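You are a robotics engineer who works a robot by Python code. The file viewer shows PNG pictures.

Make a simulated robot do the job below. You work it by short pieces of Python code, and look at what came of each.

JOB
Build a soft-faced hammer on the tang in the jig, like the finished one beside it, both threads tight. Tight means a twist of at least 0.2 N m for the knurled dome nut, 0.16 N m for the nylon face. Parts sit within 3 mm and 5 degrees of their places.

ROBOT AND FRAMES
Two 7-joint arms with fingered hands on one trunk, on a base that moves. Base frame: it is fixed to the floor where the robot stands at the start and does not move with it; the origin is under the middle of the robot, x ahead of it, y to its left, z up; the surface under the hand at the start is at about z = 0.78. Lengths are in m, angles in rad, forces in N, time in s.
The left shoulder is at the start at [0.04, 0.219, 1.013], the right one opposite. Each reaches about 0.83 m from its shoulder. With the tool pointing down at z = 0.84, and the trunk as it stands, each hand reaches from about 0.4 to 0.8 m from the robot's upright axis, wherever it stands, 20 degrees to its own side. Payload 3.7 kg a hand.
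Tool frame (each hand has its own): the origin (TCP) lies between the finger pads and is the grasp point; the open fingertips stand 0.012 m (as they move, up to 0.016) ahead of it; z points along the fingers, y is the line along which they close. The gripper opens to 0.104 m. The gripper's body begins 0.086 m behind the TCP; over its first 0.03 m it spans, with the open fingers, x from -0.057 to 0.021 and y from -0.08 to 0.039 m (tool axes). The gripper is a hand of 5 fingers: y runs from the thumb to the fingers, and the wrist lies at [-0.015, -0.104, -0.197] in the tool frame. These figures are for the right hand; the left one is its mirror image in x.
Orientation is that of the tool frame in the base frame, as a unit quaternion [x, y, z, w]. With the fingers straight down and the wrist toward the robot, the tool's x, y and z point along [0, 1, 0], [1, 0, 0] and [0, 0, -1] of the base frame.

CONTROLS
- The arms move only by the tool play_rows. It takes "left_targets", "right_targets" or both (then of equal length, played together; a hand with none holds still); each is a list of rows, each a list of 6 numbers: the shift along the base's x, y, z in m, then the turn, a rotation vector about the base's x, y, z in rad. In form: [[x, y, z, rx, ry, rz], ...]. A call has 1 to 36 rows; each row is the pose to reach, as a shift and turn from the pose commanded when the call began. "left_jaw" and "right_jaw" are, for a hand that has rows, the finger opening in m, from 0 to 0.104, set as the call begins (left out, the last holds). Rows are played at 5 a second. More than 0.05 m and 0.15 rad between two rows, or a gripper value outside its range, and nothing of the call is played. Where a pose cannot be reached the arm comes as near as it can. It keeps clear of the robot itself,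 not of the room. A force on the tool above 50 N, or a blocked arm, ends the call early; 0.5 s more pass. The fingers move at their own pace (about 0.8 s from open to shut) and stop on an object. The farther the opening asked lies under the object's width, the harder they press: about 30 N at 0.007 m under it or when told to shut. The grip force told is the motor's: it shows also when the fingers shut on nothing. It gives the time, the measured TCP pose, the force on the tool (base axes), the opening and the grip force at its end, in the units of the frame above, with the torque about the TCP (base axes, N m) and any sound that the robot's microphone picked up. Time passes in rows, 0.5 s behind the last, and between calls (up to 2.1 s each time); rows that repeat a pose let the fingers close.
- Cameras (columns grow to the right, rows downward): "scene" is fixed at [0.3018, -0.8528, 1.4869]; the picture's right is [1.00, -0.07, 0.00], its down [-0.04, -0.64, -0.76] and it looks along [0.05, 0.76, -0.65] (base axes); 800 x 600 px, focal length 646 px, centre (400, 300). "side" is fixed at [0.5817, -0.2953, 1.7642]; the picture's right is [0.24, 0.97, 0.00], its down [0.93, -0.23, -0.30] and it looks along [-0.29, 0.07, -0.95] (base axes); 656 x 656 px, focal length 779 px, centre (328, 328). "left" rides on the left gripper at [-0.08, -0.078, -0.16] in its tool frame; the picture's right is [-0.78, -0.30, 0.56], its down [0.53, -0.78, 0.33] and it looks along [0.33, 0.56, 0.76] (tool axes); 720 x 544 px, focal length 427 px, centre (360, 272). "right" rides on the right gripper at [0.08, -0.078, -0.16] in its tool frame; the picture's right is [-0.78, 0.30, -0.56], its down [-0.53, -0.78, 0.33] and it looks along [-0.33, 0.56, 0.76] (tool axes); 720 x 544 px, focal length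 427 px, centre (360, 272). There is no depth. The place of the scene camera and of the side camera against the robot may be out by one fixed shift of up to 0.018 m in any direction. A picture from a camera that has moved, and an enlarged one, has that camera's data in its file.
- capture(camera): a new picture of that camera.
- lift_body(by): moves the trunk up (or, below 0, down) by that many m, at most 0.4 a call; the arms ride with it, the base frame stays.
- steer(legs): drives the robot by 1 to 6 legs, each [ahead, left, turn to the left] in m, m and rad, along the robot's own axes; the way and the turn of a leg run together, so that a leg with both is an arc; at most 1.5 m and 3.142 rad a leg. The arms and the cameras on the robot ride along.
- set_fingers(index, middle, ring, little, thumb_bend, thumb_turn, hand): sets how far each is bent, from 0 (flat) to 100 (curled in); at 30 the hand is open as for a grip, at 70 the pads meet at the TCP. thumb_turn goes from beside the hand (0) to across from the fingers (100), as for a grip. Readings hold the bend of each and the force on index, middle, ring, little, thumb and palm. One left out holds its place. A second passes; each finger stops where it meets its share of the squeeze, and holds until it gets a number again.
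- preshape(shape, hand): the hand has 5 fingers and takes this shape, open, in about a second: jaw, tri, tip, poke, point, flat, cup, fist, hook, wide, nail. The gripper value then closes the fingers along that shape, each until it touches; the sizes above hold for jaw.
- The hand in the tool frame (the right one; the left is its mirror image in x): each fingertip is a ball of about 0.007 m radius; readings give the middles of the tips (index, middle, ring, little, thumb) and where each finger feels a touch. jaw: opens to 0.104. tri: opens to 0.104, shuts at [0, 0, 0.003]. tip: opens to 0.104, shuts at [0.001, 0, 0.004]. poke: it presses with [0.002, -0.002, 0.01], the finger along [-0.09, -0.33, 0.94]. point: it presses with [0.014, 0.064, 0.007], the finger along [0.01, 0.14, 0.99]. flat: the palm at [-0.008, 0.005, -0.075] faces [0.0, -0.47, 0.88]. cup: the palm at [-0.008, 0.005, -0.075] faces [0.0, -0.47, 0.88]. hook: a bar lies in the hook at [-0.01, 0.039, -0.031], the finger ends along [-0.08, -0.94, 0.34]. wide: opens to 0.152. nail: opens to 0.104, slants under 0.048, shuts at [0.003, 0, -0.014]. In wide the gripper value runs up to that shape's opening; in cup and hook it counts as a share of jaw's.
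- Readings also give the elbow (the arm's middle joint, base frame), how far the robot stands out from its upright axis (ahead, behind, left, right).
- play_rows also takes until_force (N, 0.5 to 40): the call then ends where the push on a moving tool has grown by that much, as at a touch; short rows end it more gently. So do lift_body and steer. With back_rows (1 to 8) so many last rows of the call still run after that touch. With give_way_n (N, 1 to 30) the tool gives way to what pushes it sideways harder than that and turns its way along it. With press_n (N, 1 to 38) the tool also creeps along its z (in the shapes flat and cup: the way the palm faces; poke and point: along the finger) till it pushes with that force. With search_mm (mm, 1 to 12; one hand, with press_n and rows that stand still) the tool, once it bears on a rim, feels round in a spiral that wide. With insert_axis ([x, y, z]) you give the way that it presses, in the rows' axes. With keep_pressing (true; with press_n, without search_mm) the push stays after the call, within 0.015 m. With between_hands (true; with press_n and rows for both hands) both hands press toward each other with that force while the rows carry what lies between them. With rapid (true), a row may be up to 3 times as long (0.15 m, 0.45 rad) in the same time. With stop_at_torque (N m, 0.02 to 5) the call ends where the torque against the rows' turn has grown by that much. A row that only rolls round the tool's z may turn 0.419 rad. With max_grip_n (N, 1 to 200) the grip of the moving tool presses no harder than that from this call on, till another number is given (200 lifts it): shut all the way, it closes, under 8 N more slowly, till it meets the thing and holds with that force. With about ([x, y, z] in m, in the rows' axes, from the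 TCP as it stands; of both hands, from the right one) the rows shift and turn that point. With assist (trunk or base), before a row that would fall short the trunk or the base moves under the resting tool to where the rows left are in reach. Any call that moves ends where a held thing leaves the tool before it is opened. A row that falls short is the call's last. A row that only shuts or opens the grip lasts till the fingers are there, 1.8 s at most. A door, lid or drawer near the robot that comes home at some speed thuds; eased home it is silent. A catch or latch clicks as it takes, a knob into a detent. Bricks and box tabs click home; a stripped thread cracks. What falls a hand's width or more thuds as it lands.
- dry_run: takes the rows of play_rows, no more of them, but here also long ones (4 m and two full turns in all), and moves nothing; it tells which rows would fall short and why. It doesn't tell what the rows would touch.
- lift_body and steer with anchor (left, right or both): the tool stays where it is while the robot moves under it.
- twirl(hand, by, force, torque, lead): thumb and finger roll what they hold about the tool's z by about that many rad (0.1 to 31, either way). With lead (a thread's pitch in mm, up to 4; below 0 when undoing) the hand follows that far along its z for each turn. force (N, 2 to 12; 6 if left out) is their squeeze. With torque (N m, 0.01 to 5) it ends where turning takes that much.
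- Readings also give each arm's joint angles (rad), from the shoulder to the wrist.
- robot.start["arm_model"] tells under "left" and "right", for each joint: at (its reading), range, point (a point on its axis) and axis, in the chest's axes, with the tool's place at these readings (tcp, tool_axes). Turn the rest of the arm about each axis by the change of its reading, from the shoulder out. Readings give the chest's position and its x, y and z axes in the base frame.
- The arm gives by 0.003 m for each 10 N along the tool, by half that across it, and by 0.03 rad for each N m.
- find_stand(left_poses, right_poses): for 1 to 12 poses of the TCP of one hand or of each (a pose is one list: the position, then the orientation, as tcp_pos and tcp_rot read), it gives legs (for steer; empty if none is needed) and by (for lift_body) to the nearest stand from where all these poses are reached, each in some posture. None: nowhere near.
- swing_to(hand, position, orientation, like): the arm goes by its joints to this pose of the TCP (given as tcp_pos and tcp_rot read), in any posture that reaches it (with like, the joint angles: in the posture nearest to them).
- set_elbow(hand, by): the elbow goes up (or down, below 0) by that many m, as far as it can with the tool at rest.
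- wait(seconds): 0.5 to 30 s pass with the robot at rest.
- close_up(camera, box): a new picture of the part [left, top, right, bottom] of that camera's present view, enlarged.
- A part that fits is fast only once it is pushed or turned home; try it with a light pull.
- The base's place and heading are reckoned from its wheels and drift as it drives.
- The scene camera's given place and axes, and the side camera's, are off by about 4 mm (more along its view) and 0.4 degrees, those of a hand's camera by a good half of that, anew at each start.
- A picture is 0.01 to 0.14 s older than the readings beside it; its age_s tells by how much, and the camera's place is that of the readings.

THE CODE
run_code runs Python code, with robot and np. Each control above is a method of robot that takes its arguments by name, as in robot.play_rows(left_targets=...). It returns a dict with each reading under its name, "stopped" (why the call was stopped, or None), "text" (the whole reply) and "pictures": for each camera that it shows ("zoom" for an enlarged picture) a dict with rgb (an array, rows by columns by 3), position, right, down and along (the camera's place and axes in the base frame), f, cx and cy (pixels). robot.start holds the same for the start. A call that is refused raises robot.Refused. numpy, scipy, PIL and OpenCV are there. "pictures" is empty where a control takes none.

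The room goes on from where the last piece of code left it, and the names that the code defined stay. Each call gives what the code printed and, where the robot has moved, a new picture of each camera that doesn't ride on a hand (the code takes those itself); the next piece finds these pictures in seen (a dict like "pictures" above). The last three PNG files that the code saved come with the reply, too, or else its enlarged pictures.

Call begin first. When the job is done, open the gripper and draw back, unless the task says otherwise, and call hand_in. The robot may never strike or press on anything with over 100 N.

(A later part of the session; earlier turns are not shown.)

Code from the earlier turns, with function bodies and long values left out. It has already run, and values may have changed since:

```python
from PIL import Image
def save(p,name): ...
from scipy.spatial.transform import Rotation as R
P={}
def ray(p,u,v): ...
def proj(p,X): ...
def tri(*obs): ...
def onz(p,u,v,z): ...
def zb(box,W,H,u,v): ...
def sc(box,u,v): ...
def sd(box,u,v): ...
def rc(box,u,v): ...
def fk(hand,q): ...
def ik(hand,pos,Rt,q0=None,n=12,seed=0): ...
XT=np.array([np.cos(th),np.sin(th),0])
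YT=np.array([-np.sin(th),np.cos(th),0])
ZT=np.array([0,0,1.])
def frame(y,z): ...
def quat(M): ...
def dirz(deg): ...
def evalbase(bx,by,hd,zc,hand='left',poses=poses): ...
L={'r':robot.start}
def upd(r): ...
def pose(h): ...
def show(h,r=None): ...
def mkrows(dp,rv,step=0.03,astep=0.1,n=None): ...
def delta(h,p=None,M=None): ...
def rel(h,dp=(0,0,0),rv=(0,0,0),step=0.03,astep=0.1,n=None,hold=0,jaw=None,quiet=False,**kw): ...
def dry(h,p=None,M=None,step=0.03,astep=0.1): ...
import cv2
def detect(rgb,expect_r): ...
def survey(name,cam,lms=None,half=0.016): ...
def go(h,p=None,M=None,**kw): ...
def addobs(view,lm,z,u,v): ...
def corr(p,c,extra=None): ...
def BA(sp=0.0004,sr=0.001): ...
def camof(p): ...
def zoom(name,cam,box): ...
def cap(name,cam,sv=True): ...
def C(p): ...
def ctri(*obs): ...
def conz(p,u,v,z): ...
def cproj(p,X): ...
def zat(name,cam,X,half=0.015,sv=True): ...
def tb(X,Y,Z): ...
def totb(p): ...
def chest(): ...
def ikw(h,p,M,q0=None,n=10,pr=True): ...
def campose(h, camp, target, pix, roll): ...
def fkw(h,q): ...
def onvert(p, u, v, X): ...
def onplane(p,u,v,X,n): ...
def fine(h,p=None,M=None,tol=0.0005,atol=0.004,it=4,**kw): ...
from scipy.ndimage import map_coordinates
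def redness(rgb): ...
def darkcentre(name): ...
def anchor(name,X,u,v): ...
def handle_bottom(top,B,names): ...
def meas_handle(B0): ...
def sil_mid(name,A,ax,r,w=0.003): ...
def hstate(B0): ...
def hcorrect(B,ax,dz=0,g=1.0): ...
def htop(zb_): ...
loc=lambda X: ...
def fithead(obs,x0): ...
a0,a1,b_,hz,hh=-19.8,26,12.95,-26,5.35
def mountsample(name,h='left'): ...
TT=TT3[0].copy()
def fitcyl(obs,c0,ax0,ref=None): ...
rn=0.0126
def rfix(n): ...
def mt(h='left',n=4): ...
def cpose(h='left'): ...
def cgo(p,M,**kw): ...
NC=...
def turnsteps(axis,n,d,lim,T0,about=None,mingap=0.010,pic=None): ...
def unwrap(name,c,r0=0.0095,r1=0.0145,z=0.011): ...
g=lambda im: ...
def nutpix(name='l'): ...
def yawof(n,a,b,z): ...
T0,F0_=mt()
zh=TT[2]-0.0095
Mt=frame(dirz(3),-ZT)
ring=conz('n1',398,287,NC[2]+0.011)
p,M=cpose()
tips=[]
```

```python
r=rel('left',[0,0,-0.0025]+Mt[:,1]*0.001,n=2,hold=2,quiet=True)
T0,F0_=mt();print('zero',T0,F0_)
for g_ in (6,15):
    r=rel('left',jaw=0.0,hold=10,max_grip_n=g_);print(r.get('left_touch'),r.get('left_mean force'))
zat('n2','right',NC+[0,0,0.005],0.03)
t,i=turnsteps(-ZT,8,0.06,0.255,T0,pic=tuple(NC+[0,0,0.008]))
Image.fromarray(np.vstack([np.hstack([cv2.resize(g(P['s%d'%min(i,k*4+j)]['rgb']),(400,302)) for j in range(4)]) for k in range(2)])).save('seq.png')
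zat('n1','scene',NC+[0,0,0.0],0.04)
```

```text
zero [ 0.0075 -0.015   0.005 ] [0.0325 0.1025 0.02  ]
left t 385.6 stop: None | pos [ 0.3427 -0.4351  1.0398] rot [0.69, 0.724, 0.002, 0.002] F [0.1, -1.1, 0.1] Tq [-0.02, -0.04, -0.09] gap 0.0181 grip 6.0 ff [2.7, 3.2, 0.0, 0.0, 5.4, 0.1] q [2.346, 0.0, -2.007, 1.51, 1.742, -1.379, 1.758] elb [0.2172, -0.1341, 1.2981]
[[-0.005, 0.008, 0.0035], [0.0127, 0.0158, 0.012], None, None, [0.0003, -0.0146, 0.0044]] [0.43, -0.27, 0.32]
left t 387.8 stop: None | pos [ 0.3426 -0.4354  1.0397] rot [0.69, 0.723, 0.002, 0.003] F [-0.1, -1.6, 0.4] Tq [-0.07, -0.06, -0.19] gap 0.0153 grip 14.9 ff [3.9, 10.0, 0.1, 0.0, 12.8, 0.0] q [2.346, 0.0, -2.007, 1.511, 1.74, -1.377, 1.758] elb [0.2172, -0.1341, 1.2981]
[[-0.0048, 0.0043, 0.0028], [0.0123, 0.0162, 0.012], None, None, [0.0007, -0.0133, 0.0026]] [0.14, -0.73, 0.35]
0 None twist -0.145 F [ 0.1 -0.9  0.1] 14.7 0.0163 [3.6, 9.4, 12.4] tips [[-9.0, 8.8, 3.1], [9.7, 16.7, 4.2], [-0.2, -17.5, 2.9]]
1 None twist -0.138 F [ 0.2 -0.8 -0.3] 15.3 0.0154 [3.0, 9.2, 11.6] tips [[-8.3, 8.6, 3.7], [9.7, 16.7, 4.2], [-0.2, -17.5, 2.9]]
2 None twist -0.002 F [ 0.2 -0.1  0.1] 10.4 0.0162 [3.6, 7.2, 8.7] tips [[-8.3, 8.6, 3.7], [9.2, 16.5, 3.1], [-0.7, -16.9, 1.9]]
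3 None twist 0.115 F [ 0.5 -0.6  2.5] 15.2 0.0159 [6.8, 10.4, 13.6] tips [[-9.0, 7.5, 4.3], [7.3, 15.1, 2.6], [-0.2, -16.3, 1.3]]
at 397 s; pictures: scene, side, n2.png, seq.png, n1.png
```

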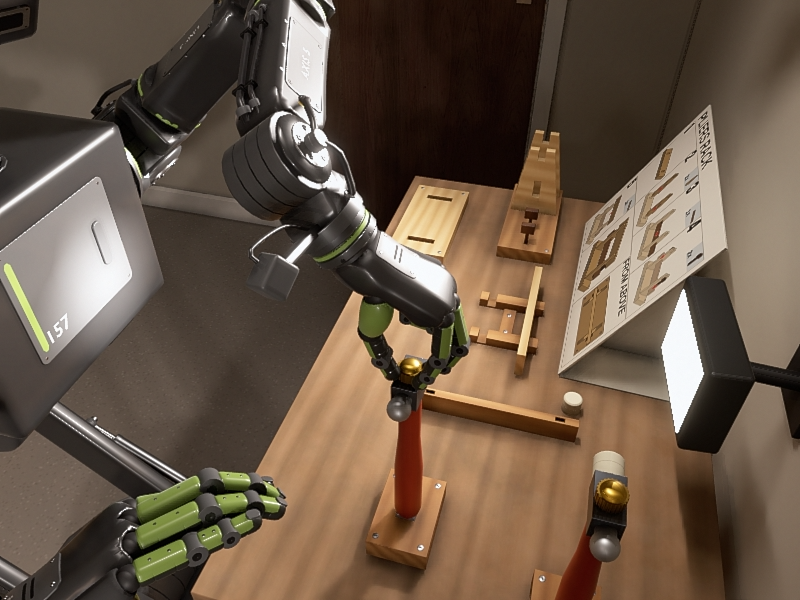

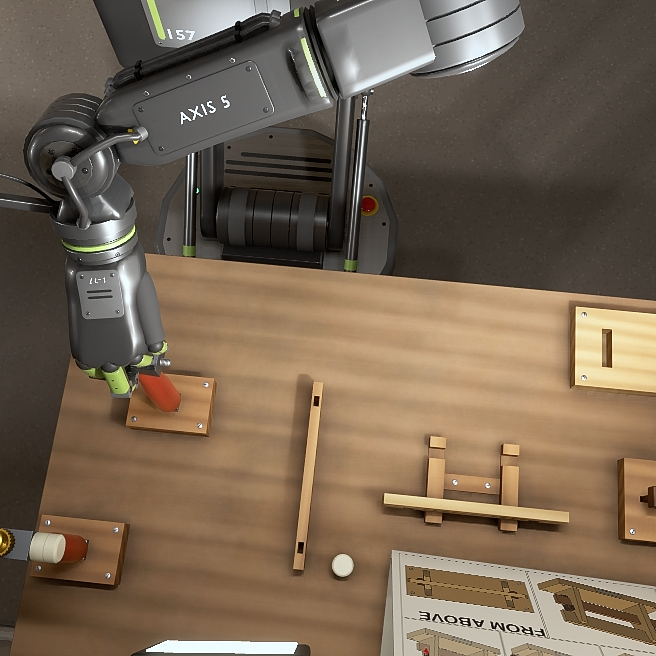

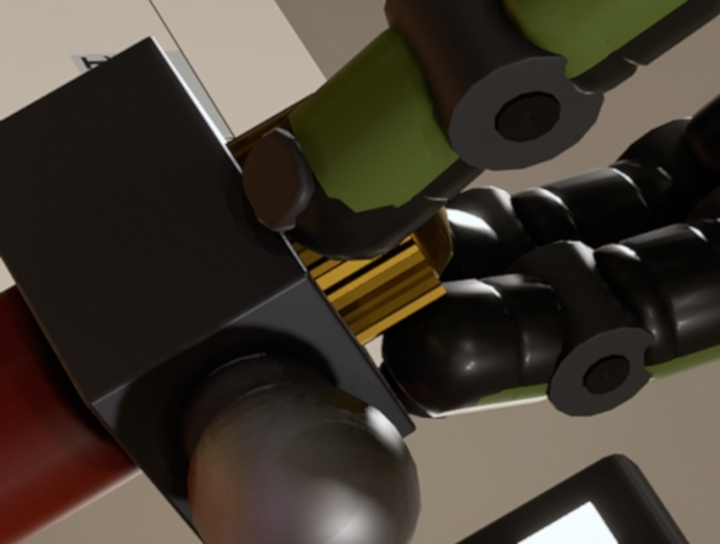

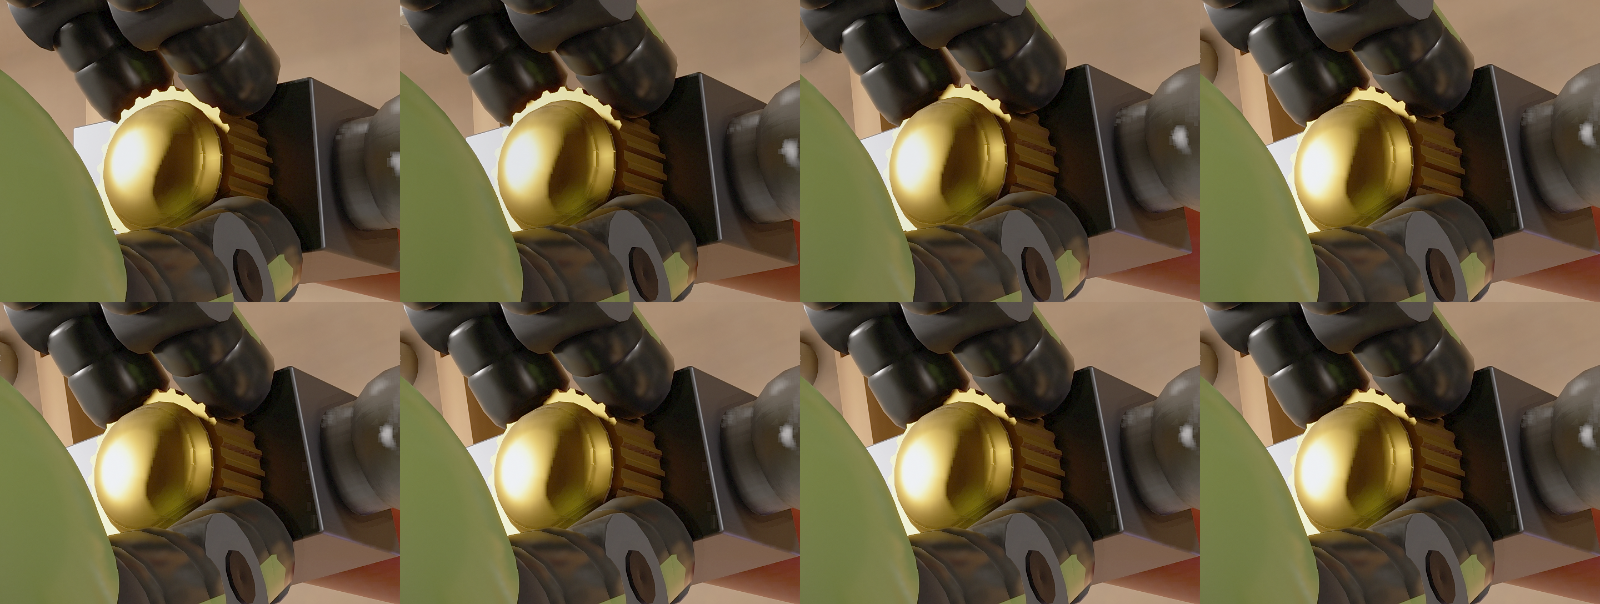

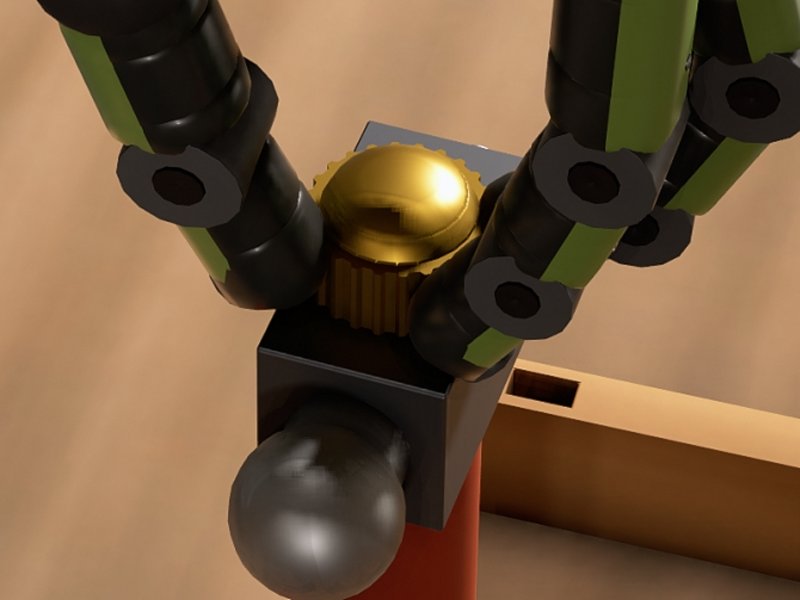

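```python
r=rel('left',jaw=0.045,hold=5,max_grip_n=6)
r=rel('left',[0,0,0.04],n=6,until_force=4)
zat('n1','scene',NC+[0,0,0.0],0.035);zat('base','scene',np.array([TT[0],TT[1],0.811])-YT*0.006,0.016);zat('n2','right',NC+[0,0,0.0],0.035)
```

```text
left t 399.4 stop: None | pos [ 0.3433 -0.4357  1.0382] rot [0.768, 0.64, 0.005, 0.0] F [-1.1, 1.0, -0.1] Tq [0.0, -0.02, 0.0] gap 0.0458 grip 0.0 ff [0.1, 0.0, 0.0, 0.0, 0.0, 0.0] q [2.334, 0.082, -1.983, 1.595, 1.674, -1.265, 1.592] elb [0.2309, -0.1125, 1.2998]
left t 401.4 stop: None | pos [ 0.3431 -0.4348  1.0785] rot [0.768, 0.64, 0.005, 0.0] F [-0.6, 0.1, -0.7] Tq [0.04, 0.0, 0.02] gap 0.0458 grip 0.1 ff [0.1, 0.1, 0.0, 0.0, 0.1, 0.1] q [2.377, 0.089, -1.943, 1.522, 1.738, -1.323, 1.499] elb [0.2224, -0.1101, 1.3092]
at 401 s; pictures: scene, side, n1.png, base.png, n2.png
```

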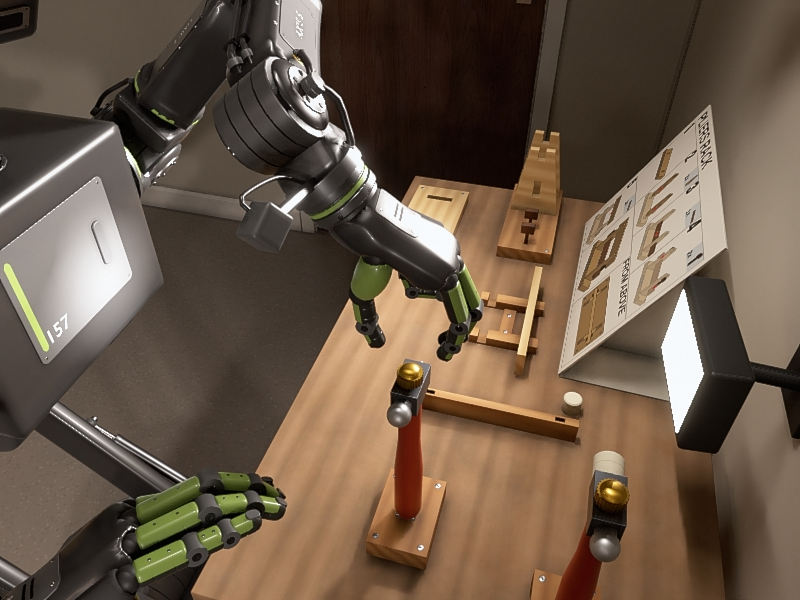

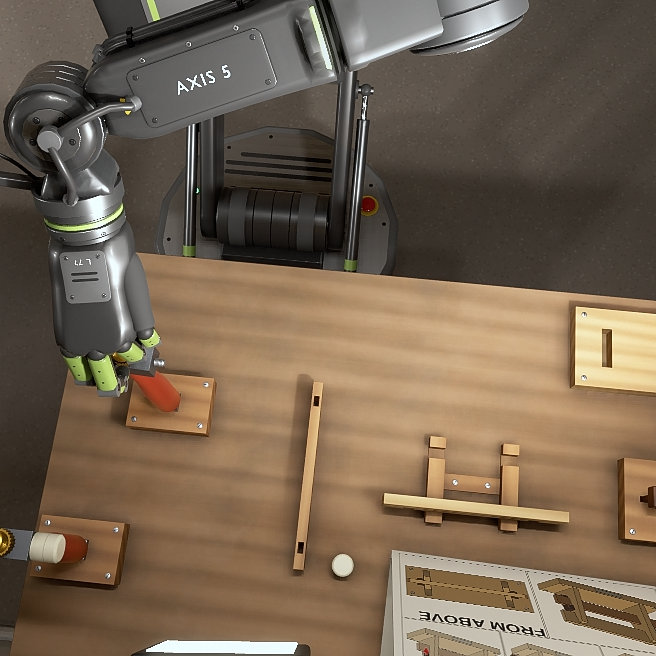

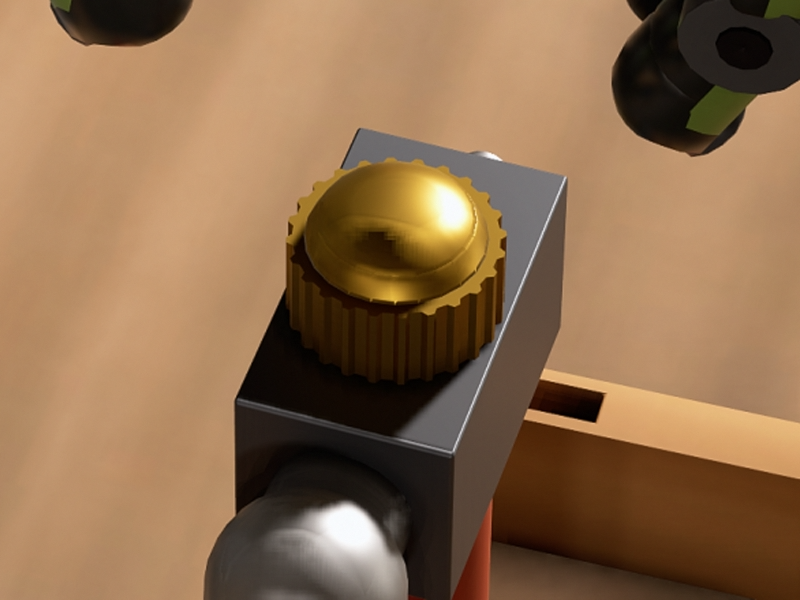

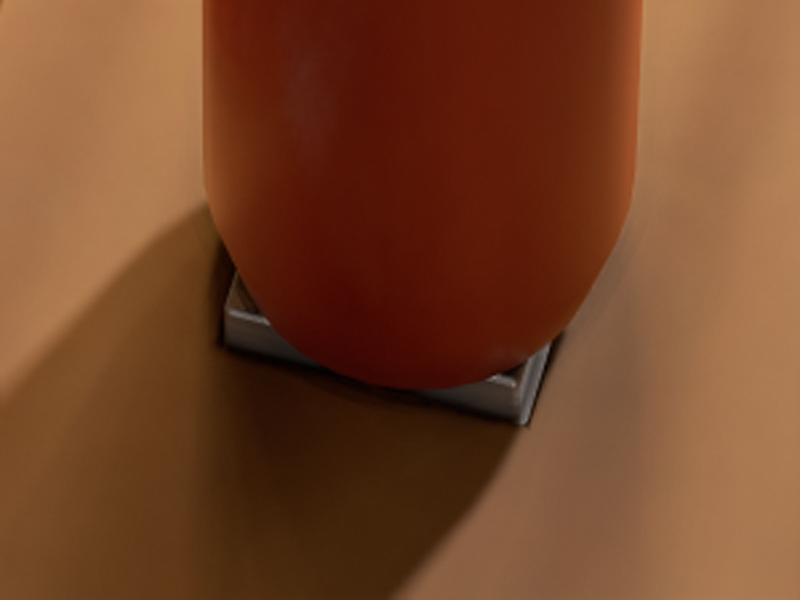

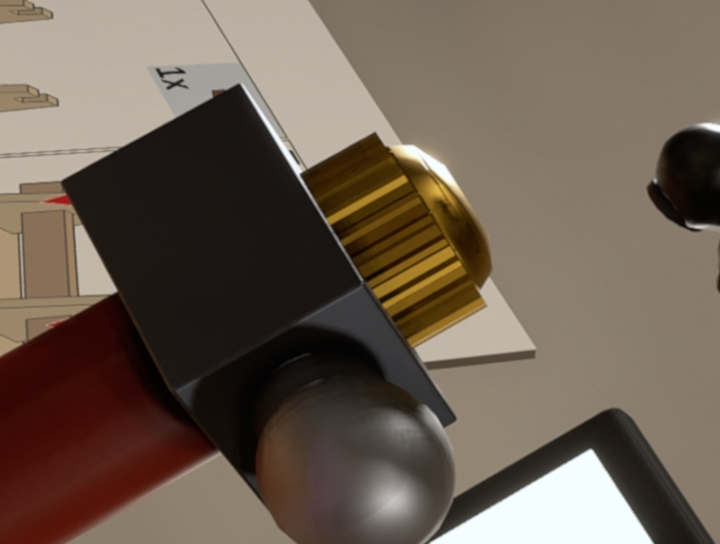

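```python
rfix('n2')
top,bot,rv,Rm=fithead([('n1',(a1,b_,0),359,128),('n1',(a1,-b_,0),567,178),('n1',(a0,-b_,0),454,455),('n1',(a0,b_,0),235,399),('n2',(a1,b_,0),240,84),('n2',(a0,b_,0),363,282),('n2',(a0,-b_,0),457,419),('n2',(a0,b_,hz),176,391),('n2',(a1,b_,hz),62,181)],TT+[0,0,-0.009])
NC,ax=fitcyl([('n2',0,rn,301,175,1),('n2',0,rn,413,348,1),('n2',0.011,rn,487,305,1),('n2',0.011,rn,376,132,1),('n1',0.011,rn,287,232,1),('n1',0.011,rn,507,238,1),('n1',0.011,rn,403,316),('n1',0.011,rn,404,157),('n1',0,rn,402,384)],TT+[0,0,-0.009],ZT)
print('butt',yawof('base',(227,309),(517,385),0.8115))
def side(az,tilt=25):
    t=np.radians(tilt);return R.from_rotvec(ZT*np.radians(az)).as_matrix()@frame(XT,-YT*np.cos(t)-ZT*np.sin(t))
Ms=side(0)
go('left',NC+tb(0,0.07,0.06),frame(XT,-ZT))
r=upd(robot.preshape(shape='tip',hand='left'))
dry('left',NC+tb(0,0.06,0.04),Ms)
go('left',NC+tb(0,0.06,0.04),Ms,jaw=0.04,hold=2);print(L['r']['left_fingertips'])
```

```text
rms 1.85 max 4.3 top [-0.38  0.2  -9.56] bottom [ -0.61  -0.03 -35.55] rot(tb) [-0.0092  0.0089 -0.036 ]
res [-2.4 -1.6  1.4  0.5  1.6  0.8 -0.7 -1.5 -0.6  0.1  1.5  0.5 -1.  -0.6 -0. ] 
centre [-0.59  0.45 -9.51] axis [0.0051 0.0074 1.    ]
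butt (np.float64(0.03392828242688246), np.float64(0.02154291104189731))
left t 402.6 stop: None | pos [ 0.3661 -0.3713  1.0888] rot [0.821, 0.571, 0.0, 0.003] F [0.5, 1.2, 0.4] Tq [0.0, 0.04, 0.02] gap 0.0458 grip 0.1 ff [0.1, 0.0, 0.1, 0.0, 0.1, 0.0] q [2.391, 0.347, -1.939, 1.693, 1.703, -1.236, 1.286] elb [0.2341, -0.0291, 1.3026]
every row is in reach
left fingertips at the last pose, as now bent (base frame): [[0.416, -0.399, 1.067], [0.374, -0.332, 1.079], [0.375, -0.318, 1.068], [0.378, -0.307, 1.061], [0.306, -0.359, 1.067]]
left t 406.9 stop: None | pos [ 0.3612 -0.3757  1.0677] rot [0.691, 0.482, -0.441, 0.308] F [-0.6, -0.9, -0.7] Tq [-0.01, 0.0, 0.03] gap 0.0394 grip 0.0 ff [0.1, 0.0, 0.0, 0.1, 0.0, 0.1] q [1.934, 0.927, -1.82, 2.065, 1.159, -0.353, 1.963] elb [0.2701, 0.123, 1.1538]
  !! short by [ 0.0009 -0.0032  0.0005] [ 0.002  -0.0002  0.0032]
[[-0.0005, 0.0274, 0.0041], [0.0093, -0.0038, -0.0469], [0.025, -0.0063, -0.0546], [0.0359, -0.0079, -0.0619], [0.0004, -0.0281, 0.0033]]
at 407 s; pictures: scene, side
```

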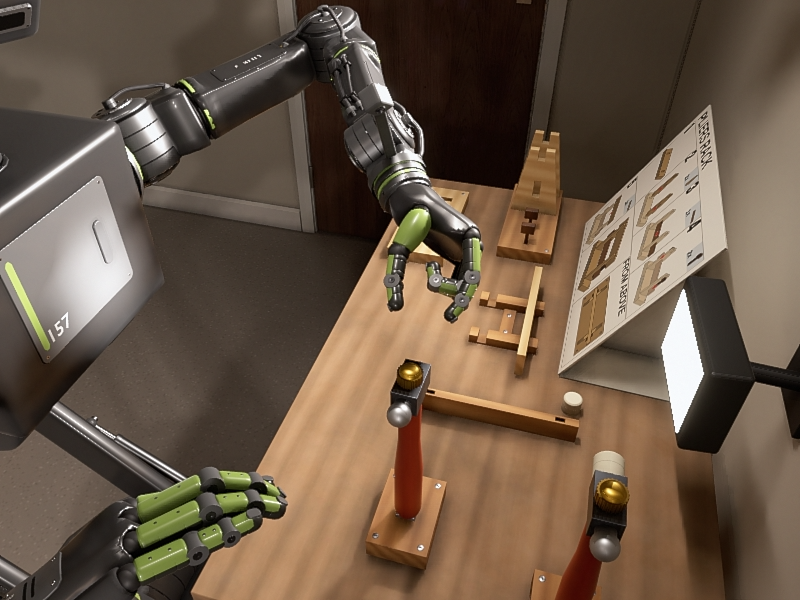

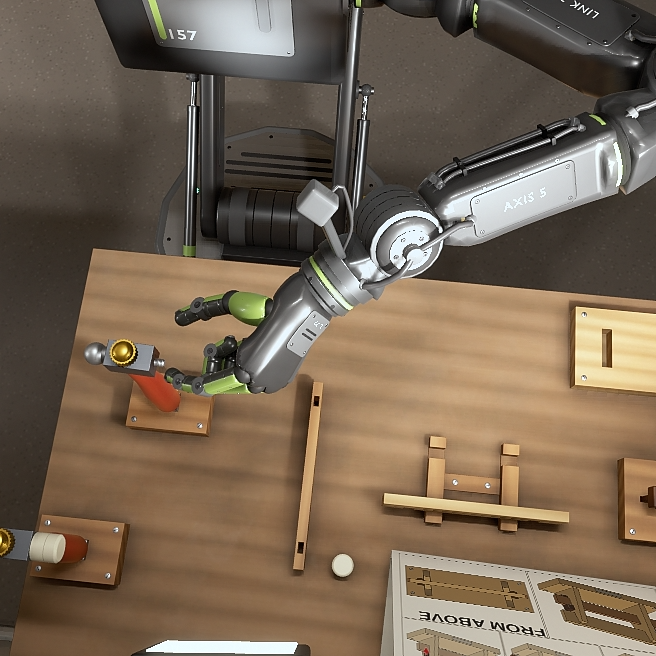

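```python
pg=NC+[0,0,0.007]-Ms@np.array([0,-0.0005,0.0037])
cgo(pg+[0,0,0.012],Ms,step=0.008,hold=1,until_force=3,quiet=True)
cgo(pg,Ms,step=0.003,hold=2,until_force=2.5)
zat('n1','scene',NC+[0,0,0.007],0.04);zat('n3','side',NC+[0,0,0.007]+YT*0.01,0.05);zat('n2','right',NC+[0,0,0.007],0.04)
```

```text
cerr [-1.6  0.1  0.1] [-0.0017  0.0012  0.0019]
left t 411.4 stop: None | pos [ 0.3437 -0.4338  1.0351] rot [0.688, 0.485, -0.441, 0.311] F [0.1, 0.0, -0.5] Tq [-0.01, 0.0, -0.01] gap 0.0394 grip 0.1 ff [0.0, 0.0, 0.1, 0.0, 0.1, 0.0] q [1.705, 0.763, -1.66, 2.047, 0.77, -0.49, 2.267] elb [0.3001, 0.0706, 1.1161]
  cerr [-0.4  1.4  0.9] [ 0.0062  0.0015 -0.0082]
at 411 s; pictures: scene, side, n1.png, n3.png, n2.png
```

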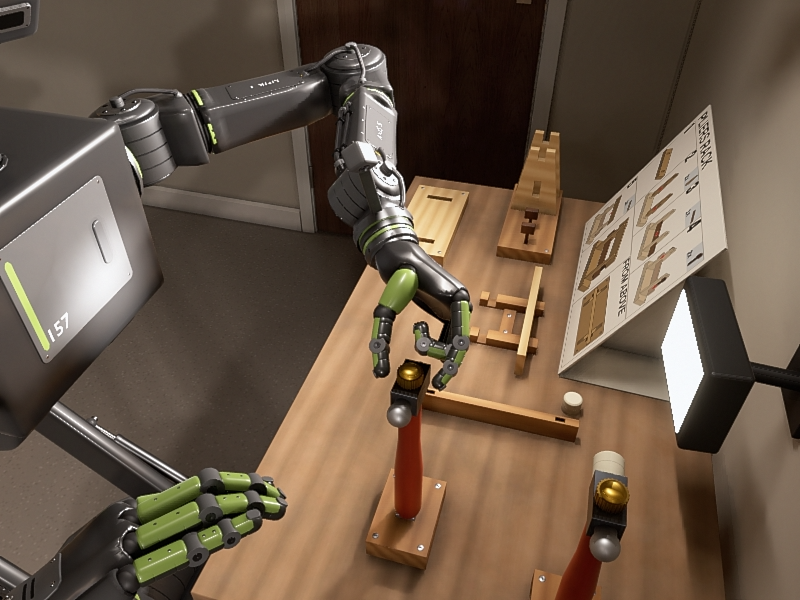

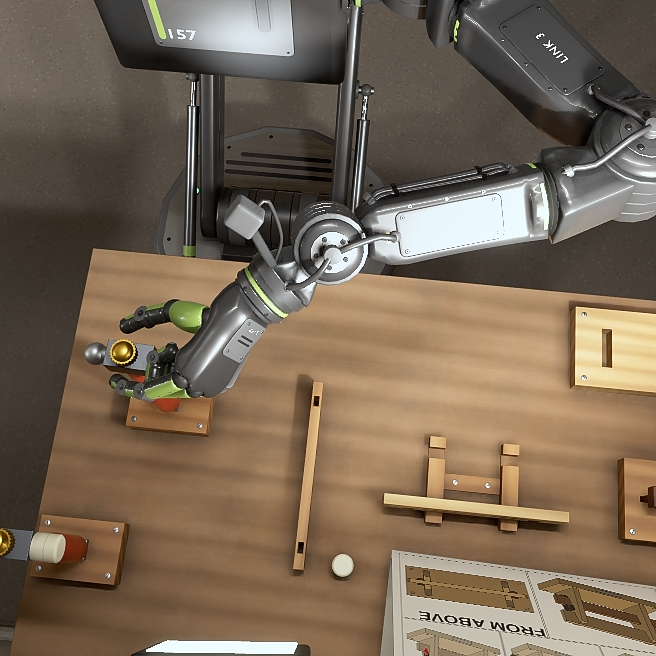

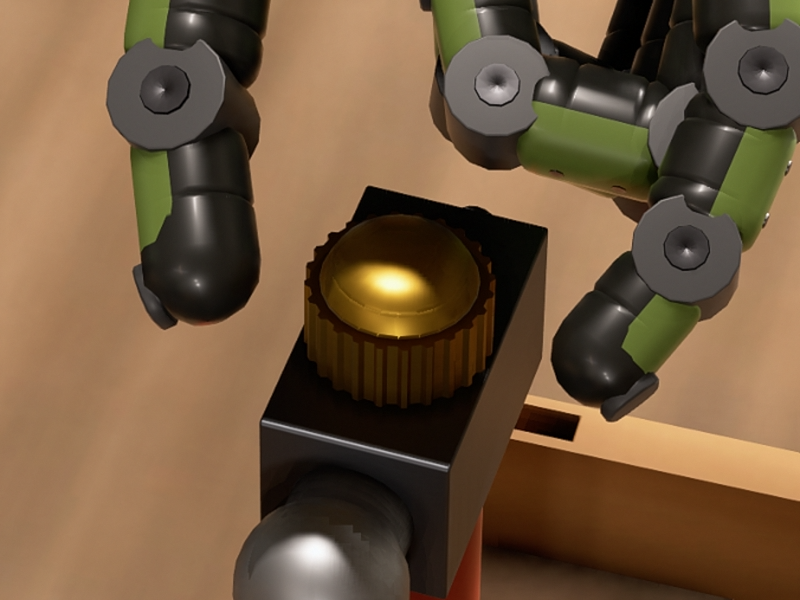

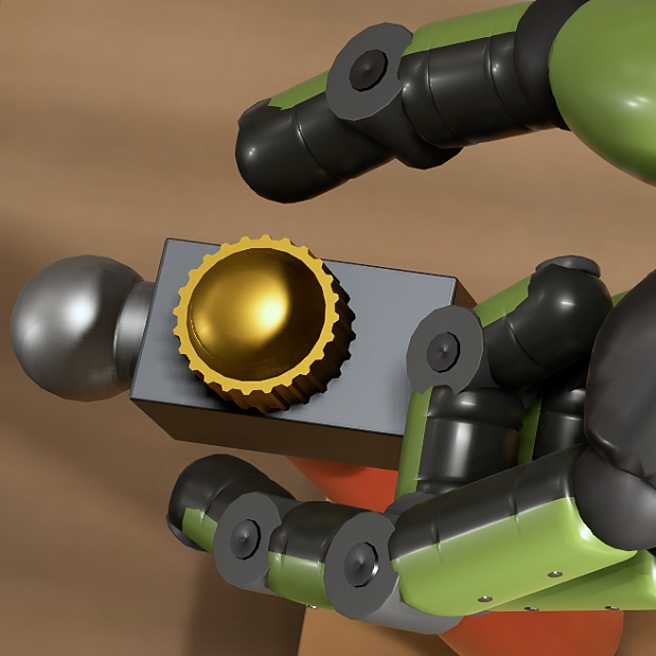

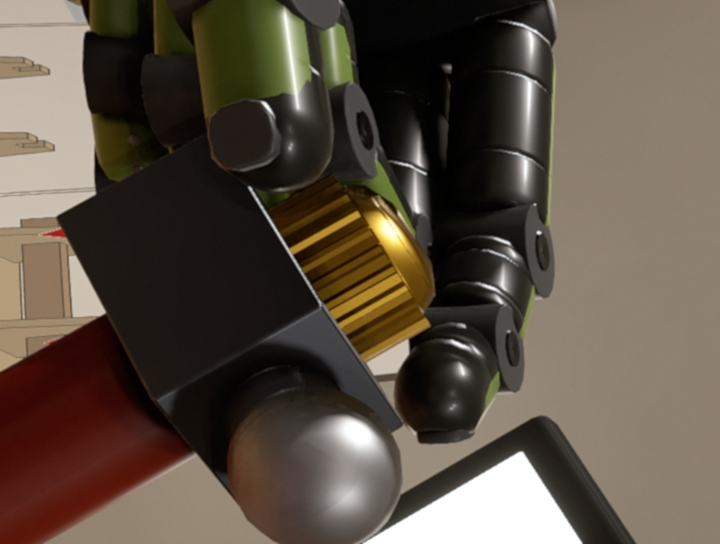

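```python
for nm,o in [('thumb',(('n1',200,262),('n3',286,152))),('index',(('n1',607,352),('n3',216,502))),('mid DIP top',(('n1',497,85),('n3',443,352))),('ring',(('n1',400,279),('n3',256,314)))]:
    X,e=ctri(*o);print(nm,np.round(totb(X-NC)*1000,1),e)
print(L['r']['left_finger forces'])
```

```text
thumb [-26.9  -1.3   7.5] [0.0002 0.0002]
index [28.4 -1.8  7.5] [0.0001 0.0001]
mid DIP top [ 4.8 31.  18.7] [0. 0.]
ring [-0.  -0.1 11. ] [0. 0.]
[0.0, 0.0, 0.1, 0.0, 0.1, 0.0]
at 411 s; pictures: none, as the robot has not moved
```

```python
r=rel('left',tb(-0.0005,0.0013,0),n=1,hold=2,quiet=True)
T0,F0_=mt();print('zero',T0,F0_)
for g_ in (6,14,22):
    r=rel('left',jaw=0.0,hold=10,max_grip_n=g_);print(r.get('left_touch'),r.get('left_mean force'))
    if r['stopped'] or r['left_finger_gap']<0.01: break
zat('n1','scene',NC+[0,0,0.007],0.04);zat('n3','side',NC+[0,0,0.007]+YT*0.01,0.05);zat('n2','right',NC+[0,0,0.007],0.04)
```

```text
zero [-0.0175  0.015   0.0025] [-0.095 -0.18   0.14 ]
left t 417.4 stop: None | pos [ 0.3448 -0.4324  1.0361] rot [0.688, 0.485, -0.441, 0.311] F [-0.4, -0.2, 0.6] Tq [0.02, 0.0, -0.02] gap 0.0178 grip 6.3 ff [6.2, 0.0, 0.0, 0.0, 6.3, 0.0] q [1.707, 0.768, -1.66, 2.051, 0.771, -0.49, 2.265] elb [0.2998, 0.0719, 1.1149]
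[[0.0002, 0.0114, 0.0047], None, None, None, [-0.0005, -0.013, 0.0031]] [-0.14, -0.06, 0.35]
left t 419.6 stop: None | pos [ 0.3448 -0.4325  1.0358] rot [0.688, 0.485, -0.441, 0.311] F [0.2, -0.5, 0.6] Tq [0.04, -0.02, -0.04] gap 0.0187 grip 13.5 ff [14.1, 0.1, 0.1, 0.0, 14.3, 0.1] q [1.707, 0.766, -1.66, 2.051, 0.771, -0.489, 2.264] elb [0.2998, 0.0719, 1.1149]
[[-0.0011, 0.0128, 0.0036], None, None, None, [-0.0002, -0.0125, 0.0033]] [-0.22, 0.14, 0.07]
left t 421.9 stop: None | pos [ 0.3449 -0.4324  1.0358] rot [0.688, 0.485, -0.441, 0.311] F [0.4, -0.2, -0.5] Tq [-0.02, -0.01, 0.01] gap 0.0161 grip 22.2 ff [20.1, 0.0, 0.0, 0.1, 20.5, 0.1] q [1.707, 0.768, -1.66, 2.051, 0.771, -0.49, 2.265] elb [0.2998, 0.0719, 1.1149]
[[-0.0014, 0.0121, 0.0037], None, None, None, [0.0002, -0.0118, 0.0029]] [-0.1, 0.0, -0.3]
at 422 s; pictures: scene, side, n1.png, n3.png, n2.png
```

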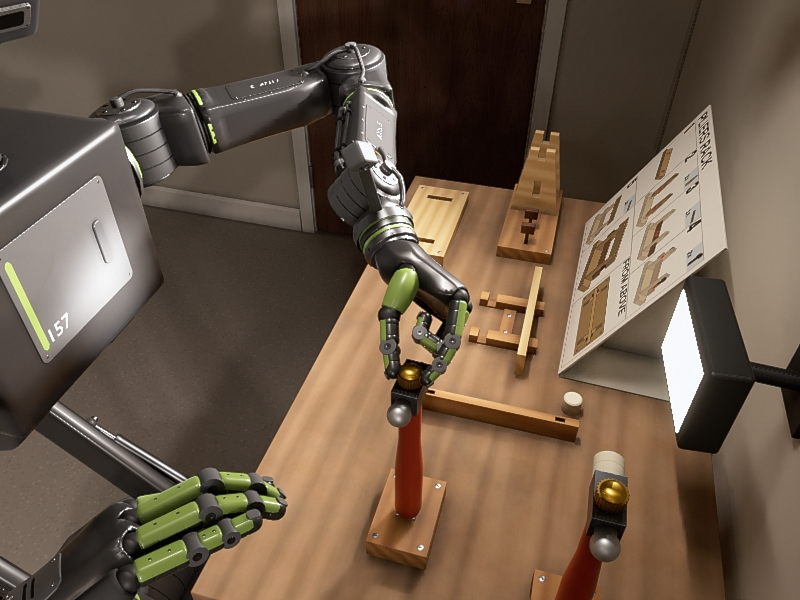

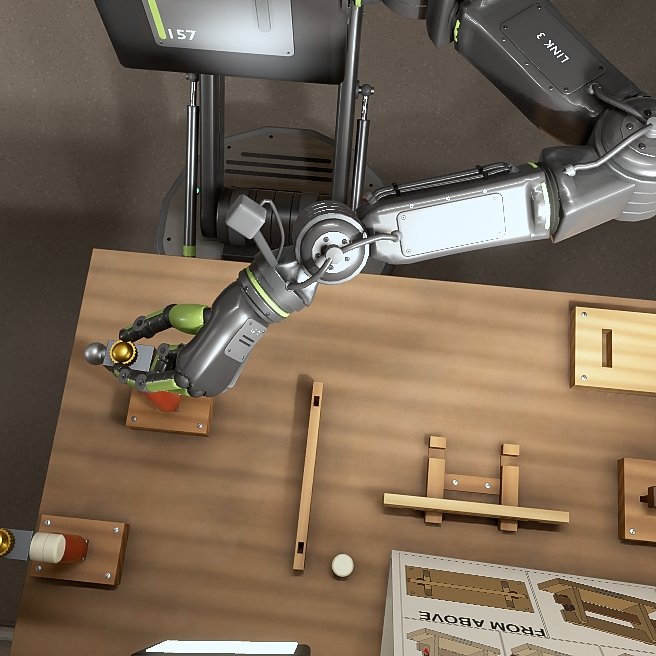

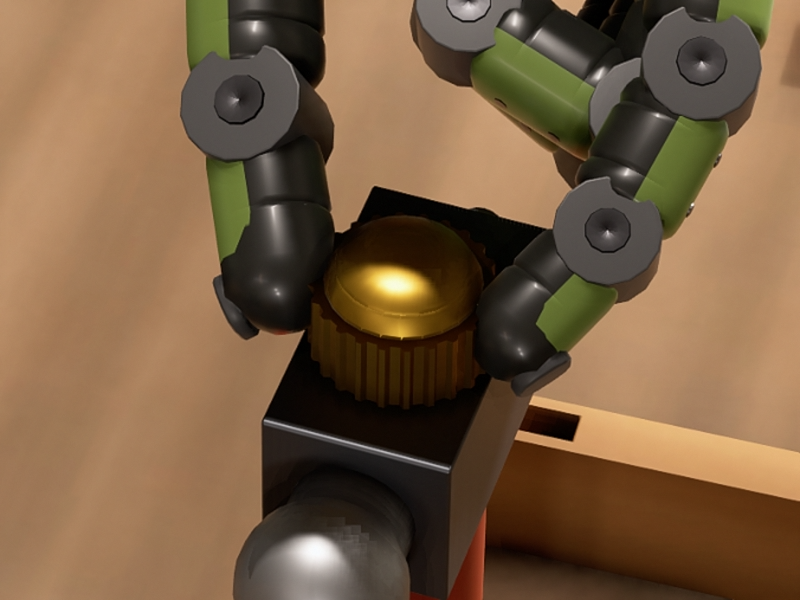

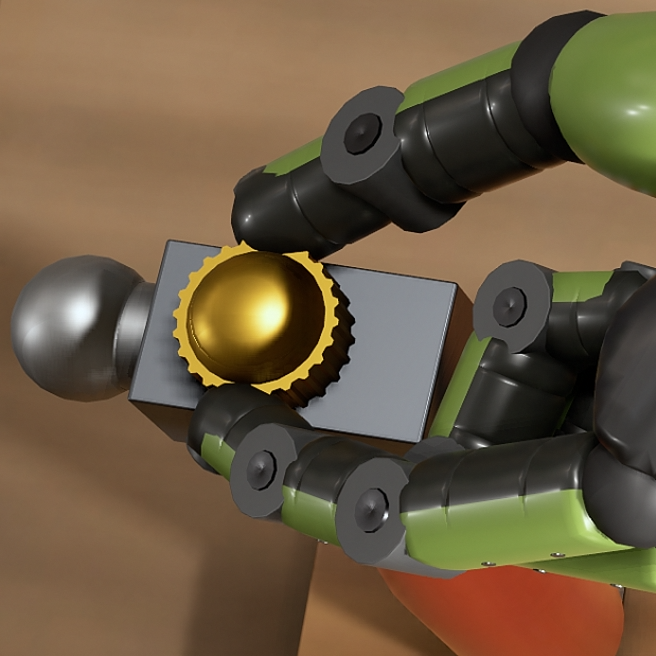

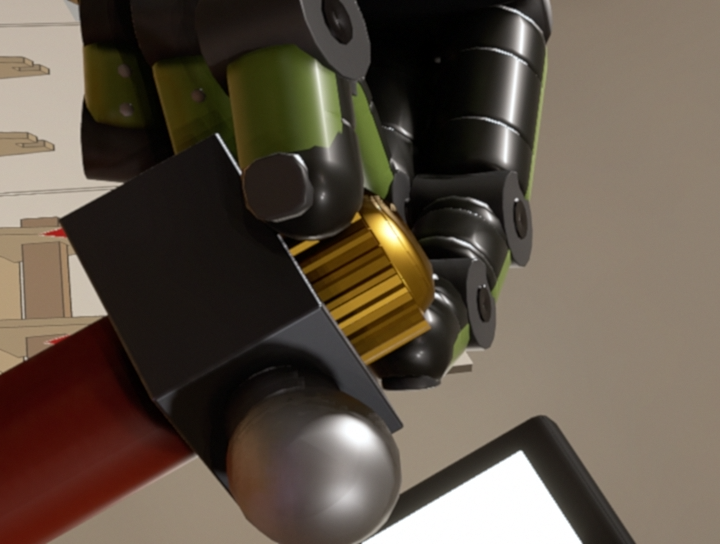

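```python
def teeth(name='n3',c0=None):
    # centre and tooth phase of the bright top ring, from the side camera
    z=zat(name,'side',NC+[0,0,0.011],0.022,sv=False);im=np.asarray(z['rgb']).astype(float)
    m=((im[...,0]>150)&(im[...,1]>0.7*im[...,0])&(im[...,2]<0.5*im[...,1])).astype(np.float32)
    p=C(name);best=None;an=np.radians(np.arange(0,360,1.0));dirs=np.cos(an)[:,None]*XT+np.sin(an)[:,None]*YT
    def samp(c,r_):
        X=c+r_*dirs-p['position'];zz=X@p['along'];return map_coordinates(m,[p['cy']+p['f']*(X@p['down'])/zz-.5,p['cx']+p['f']*(X@p['right'])/zz-.5],order=1)
    for dx in np.arange(-4,4.01,0.2):
        for dy in np.arange(-4,4.01,0.2):
            c=NC+[0,0,0.011]+tb(dx,dy,0)/1000;s_=samp(c,0.0111).mean()-samp(c,0.0129).mean()+0.5*samp(c,0.0115).mean()+0.5*samp(c,0.0107).mean()
            if best is None or s_>best[0]: best=(s_,c,dx,dy)
    v=samp(best[1],0.0122);F=(v*np.exp(-1j*24*an)).sum()
    return round(best[2],1),round(best[3],1),round(float(-np.degrees(np.angle(F))/24%15),2),round(abs(F)/360,3)
def turn2(axis,n,d,lim,T0,about,track=None,mingap=0.010,fmax=2.5):
    for i in range(n):
        r=rel('left',[0,0,0],np.array(axis)*d,n=2,hold=1,quiet=True,about=list(map(float,about())));Tq,F=mt(n=3);r2=L['r']
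        t=-((Tq-T0)-np.cross(about(),F))@np.array(axis);ft=np.array(r2['left_fingertips'])[[0,4]]*1000
        print(i,r['stopped'],'twist %.3f'%t,'F',np.round(F,1),r2['left_grip_force'],r2['left_finger_gap'],r2['left_finger forces'],'tips',np.round(ft,1).tolist(),track() if track else '')
        if r['stopped'] or t>lim or np.linalg.norm(F)>fmax or r2['left_finger_gap']<mingap or r2['left_finger forces'][4]<4 or r2['left_finger forces'][0]<1: break
    return t,i
abt=lambda:pose('left')[1]@np.array([0,0,0.0035])
print(teeth())
t,i=turn2(-ZT,8,0.06,0.255,T0,abt,teeth)
zat('n1','scene',NC+[0,0,0.007],0.04);zat('n3','side',NC+[0,0,0.007]+YT*0.01,0.05)
```

```text
(np.float64(0.6), np.float64(0.0), 2.96, np.float64(0.218))
0 None twist 0.037 F [ 0.1 -0.5  0.1] 21.8 0.0161 [21.4, 0.0, 0.1, 0.0, 21.1, 0.1] tips [[-0.8, 15.5, 4.4], [-0.4, -17.2, 2.8]] (np.float64(0.0), np.float64(0.4), 1.26, np.float64(0.221))
1 None twist 0.083 F [ 0.1 -0.5  0. ] 21.7 0.016 [21.3, 0.0, 0.0, 0.0, 21.2, 0.1] tips [[-0.8, 15.5, 4.4], [-0.4, -17.2, 2.8]] (np.float64(0.2), np.float64(0.4), 0.16, np.float64(0.224))
2 None twist 0.142 F [-0.7 -0.5  0. ] 21.3 0.0161 [21.6, 0.0, 0.0, 0.0, 21.7, 0.0] tips [[-0.8, 15.5, 4.4], [-1.6, -18.1, 3.2]] (np.float64(0.6), np.float64(0.8), 14.25, np.float64(0.225))
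3 None twist 0.165 F [ 0.6 -0.7 -0.2] 22.4 0.0157 [22.3, 0.0, 0.0, 0.1, 21.7, 0.0] tips [[-0.8, 15.5, 4.4], [-0.7, -17.0, 4.0]] (np.float64(-0.8), np.float64(0.8), 11.04, np.float64(0.224))
4 None twist 0.191 F [ 0.8 -0.7  0.2] 21.4 0.0156 [23.0, 0.0, 0.0, 0.1, 22.1, 0.0] tips [[-0.8, 15.5, 4.4], [-0.1, -17.9, 2.9]] (np.float64(-1.0), np.float64(0.2), 8.67, np.float64(0.218))
5 None twist 0.201 F [ 0.8 -0.5 -0.1] 22.0 0.0158 [23.0, 0.0, 0.0, 0.0, 22.1, 0.1] tips [[-0.8, 15.5, 4.4], [-1.3, -18.0, 3.6]] (np.float64(-1.0), np.float64(0.2), 5.53, np.float64(0.221))
6 None twist 0.205 F [ 0.6 -0.5 -0. ] 22.5 0.0158 [23.2, 0.1, 0.0, 0.0, 22.3, 0.0] tips [[-0.8, 15.5, 4.4], [-1.3, -18.0, 3.6]] (np.float64(-1.0), np.float64(0.2), 2.75, np.float64(0.223))
7 None twist 0.218 F [ 0.6 -0.8  0.2] 21.7 0.0158 [23.5, 0.0, 0.0, 0.1, 22.4, 0.0] tips [[-0.8, 15.5, 4.4], [-1.3, -18.0, 3.6]] (np.float64(-1.0), np.float64(0.8), 14.75, np.float64(0.218))
at 441 s; pictures: scene, side, n1.png, n3.png
```

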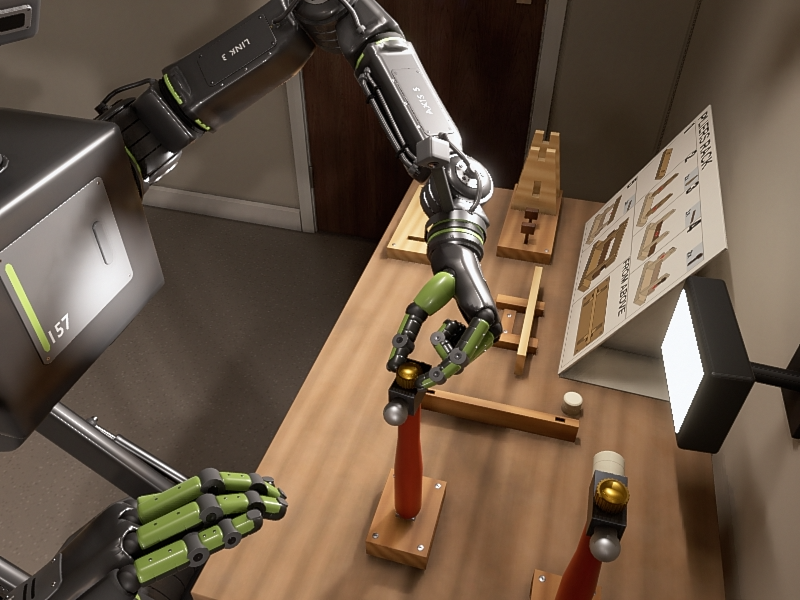

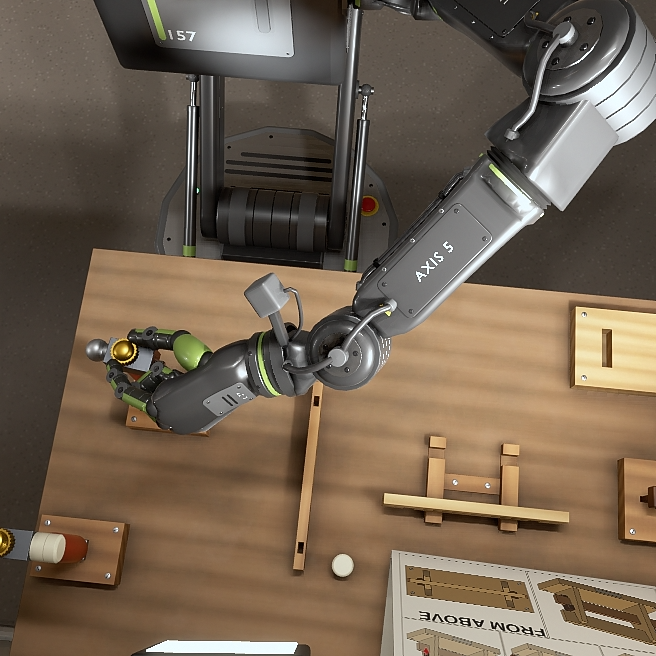

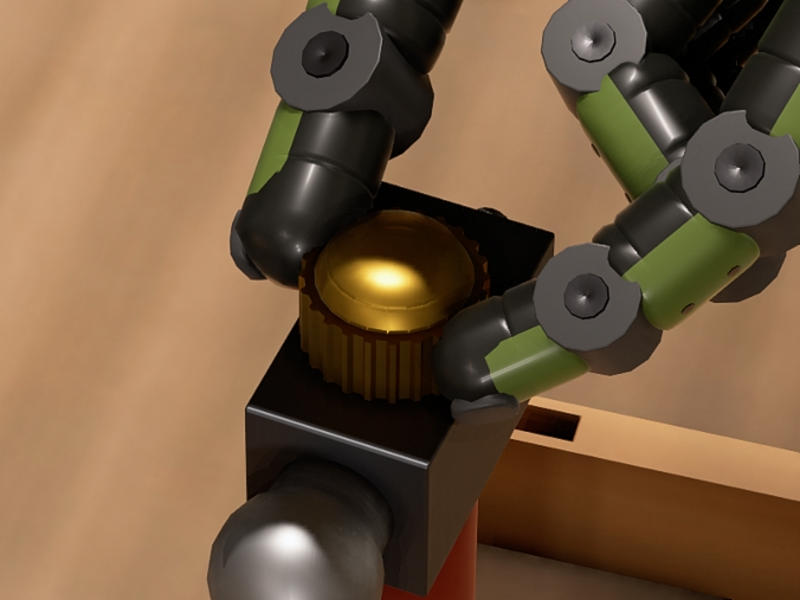

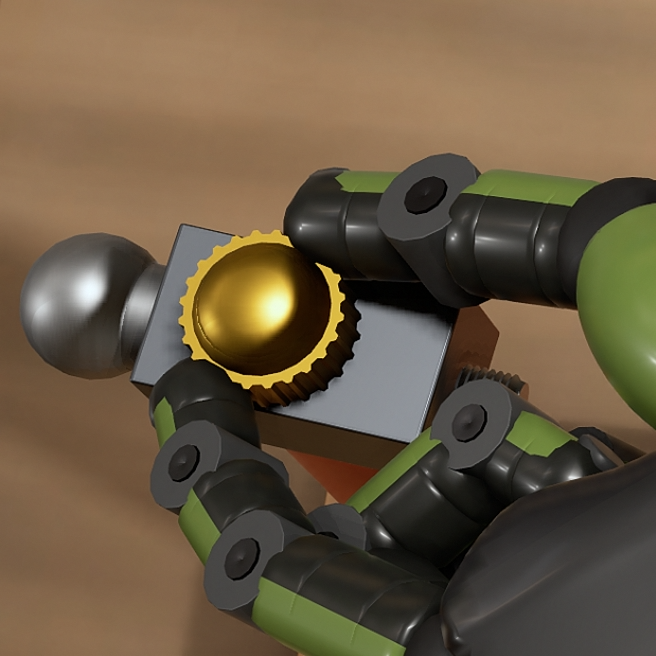

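```python
print('head',yawof('n3',(181,224),(132,381),zh),yawof('n3',(132,381),(415,444),zh),yawof('n1',(246,407),(429,463),zh),yawof('n1',(429,463),(553,233),zh))
zat('base','scene',np.array([TT[0],TT[1],0.811])-YT*0.006,0.016)
```

```text
head (np.float64(-6.171606489659848), np.float64(0.025538520870271895)) (np.float64(83.2772752773457), np.float64(0.04494974597653662)) (np.float64(-5.776438041712857), np.float64(0.02553995466295575)) (np.float64(83.1696799674334), np.float64(0.04466520536107327))
at 441 s; pictures: base.png
```

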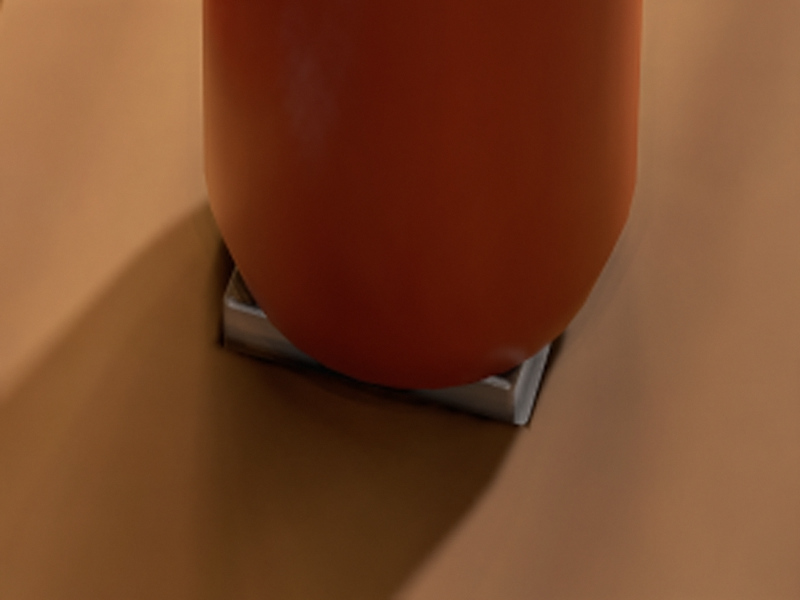

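```python
r=rel('left',[0,0,0],[0,0,0.1],n=2,hold=1,quiet=True,about=abt().tolist())
r=rel('left',jaw=0.04,hold=5,max_grip_n=6,quiet=True)
r=rel('left',tb(0.005,0.02,0.045),n=6,until_force=4)
zat('n3','side',NC-[0,0,0.005],0.045);zat('n1','scene',NC+[0,0,0.0],0.035);zat('base','scene',np.array([TT[0],TT[1],0.811])-YT*0.006,0.016)
```

```text
left t 446.9 stop: None | pos [ 0.3556 -0.4154  1.0797] rot [0.767, 0.344, -0.494, 0.221] F [-0.9, 0.0, 1.0] Tq [-0.01, 0.0, 0.01] gap 0.0416 grip 0.0 ff [0.0, 0.1, 0.0, 0.0, 0.0, 0.1] q [2.32, 0.518, -2.456, 1.7, 0.738, 0.497, 2.571] elb [0.2596, 0.0239, 1.264]
at 447 s; pictures: scene, side, n3.png, n1.png, base.png
```

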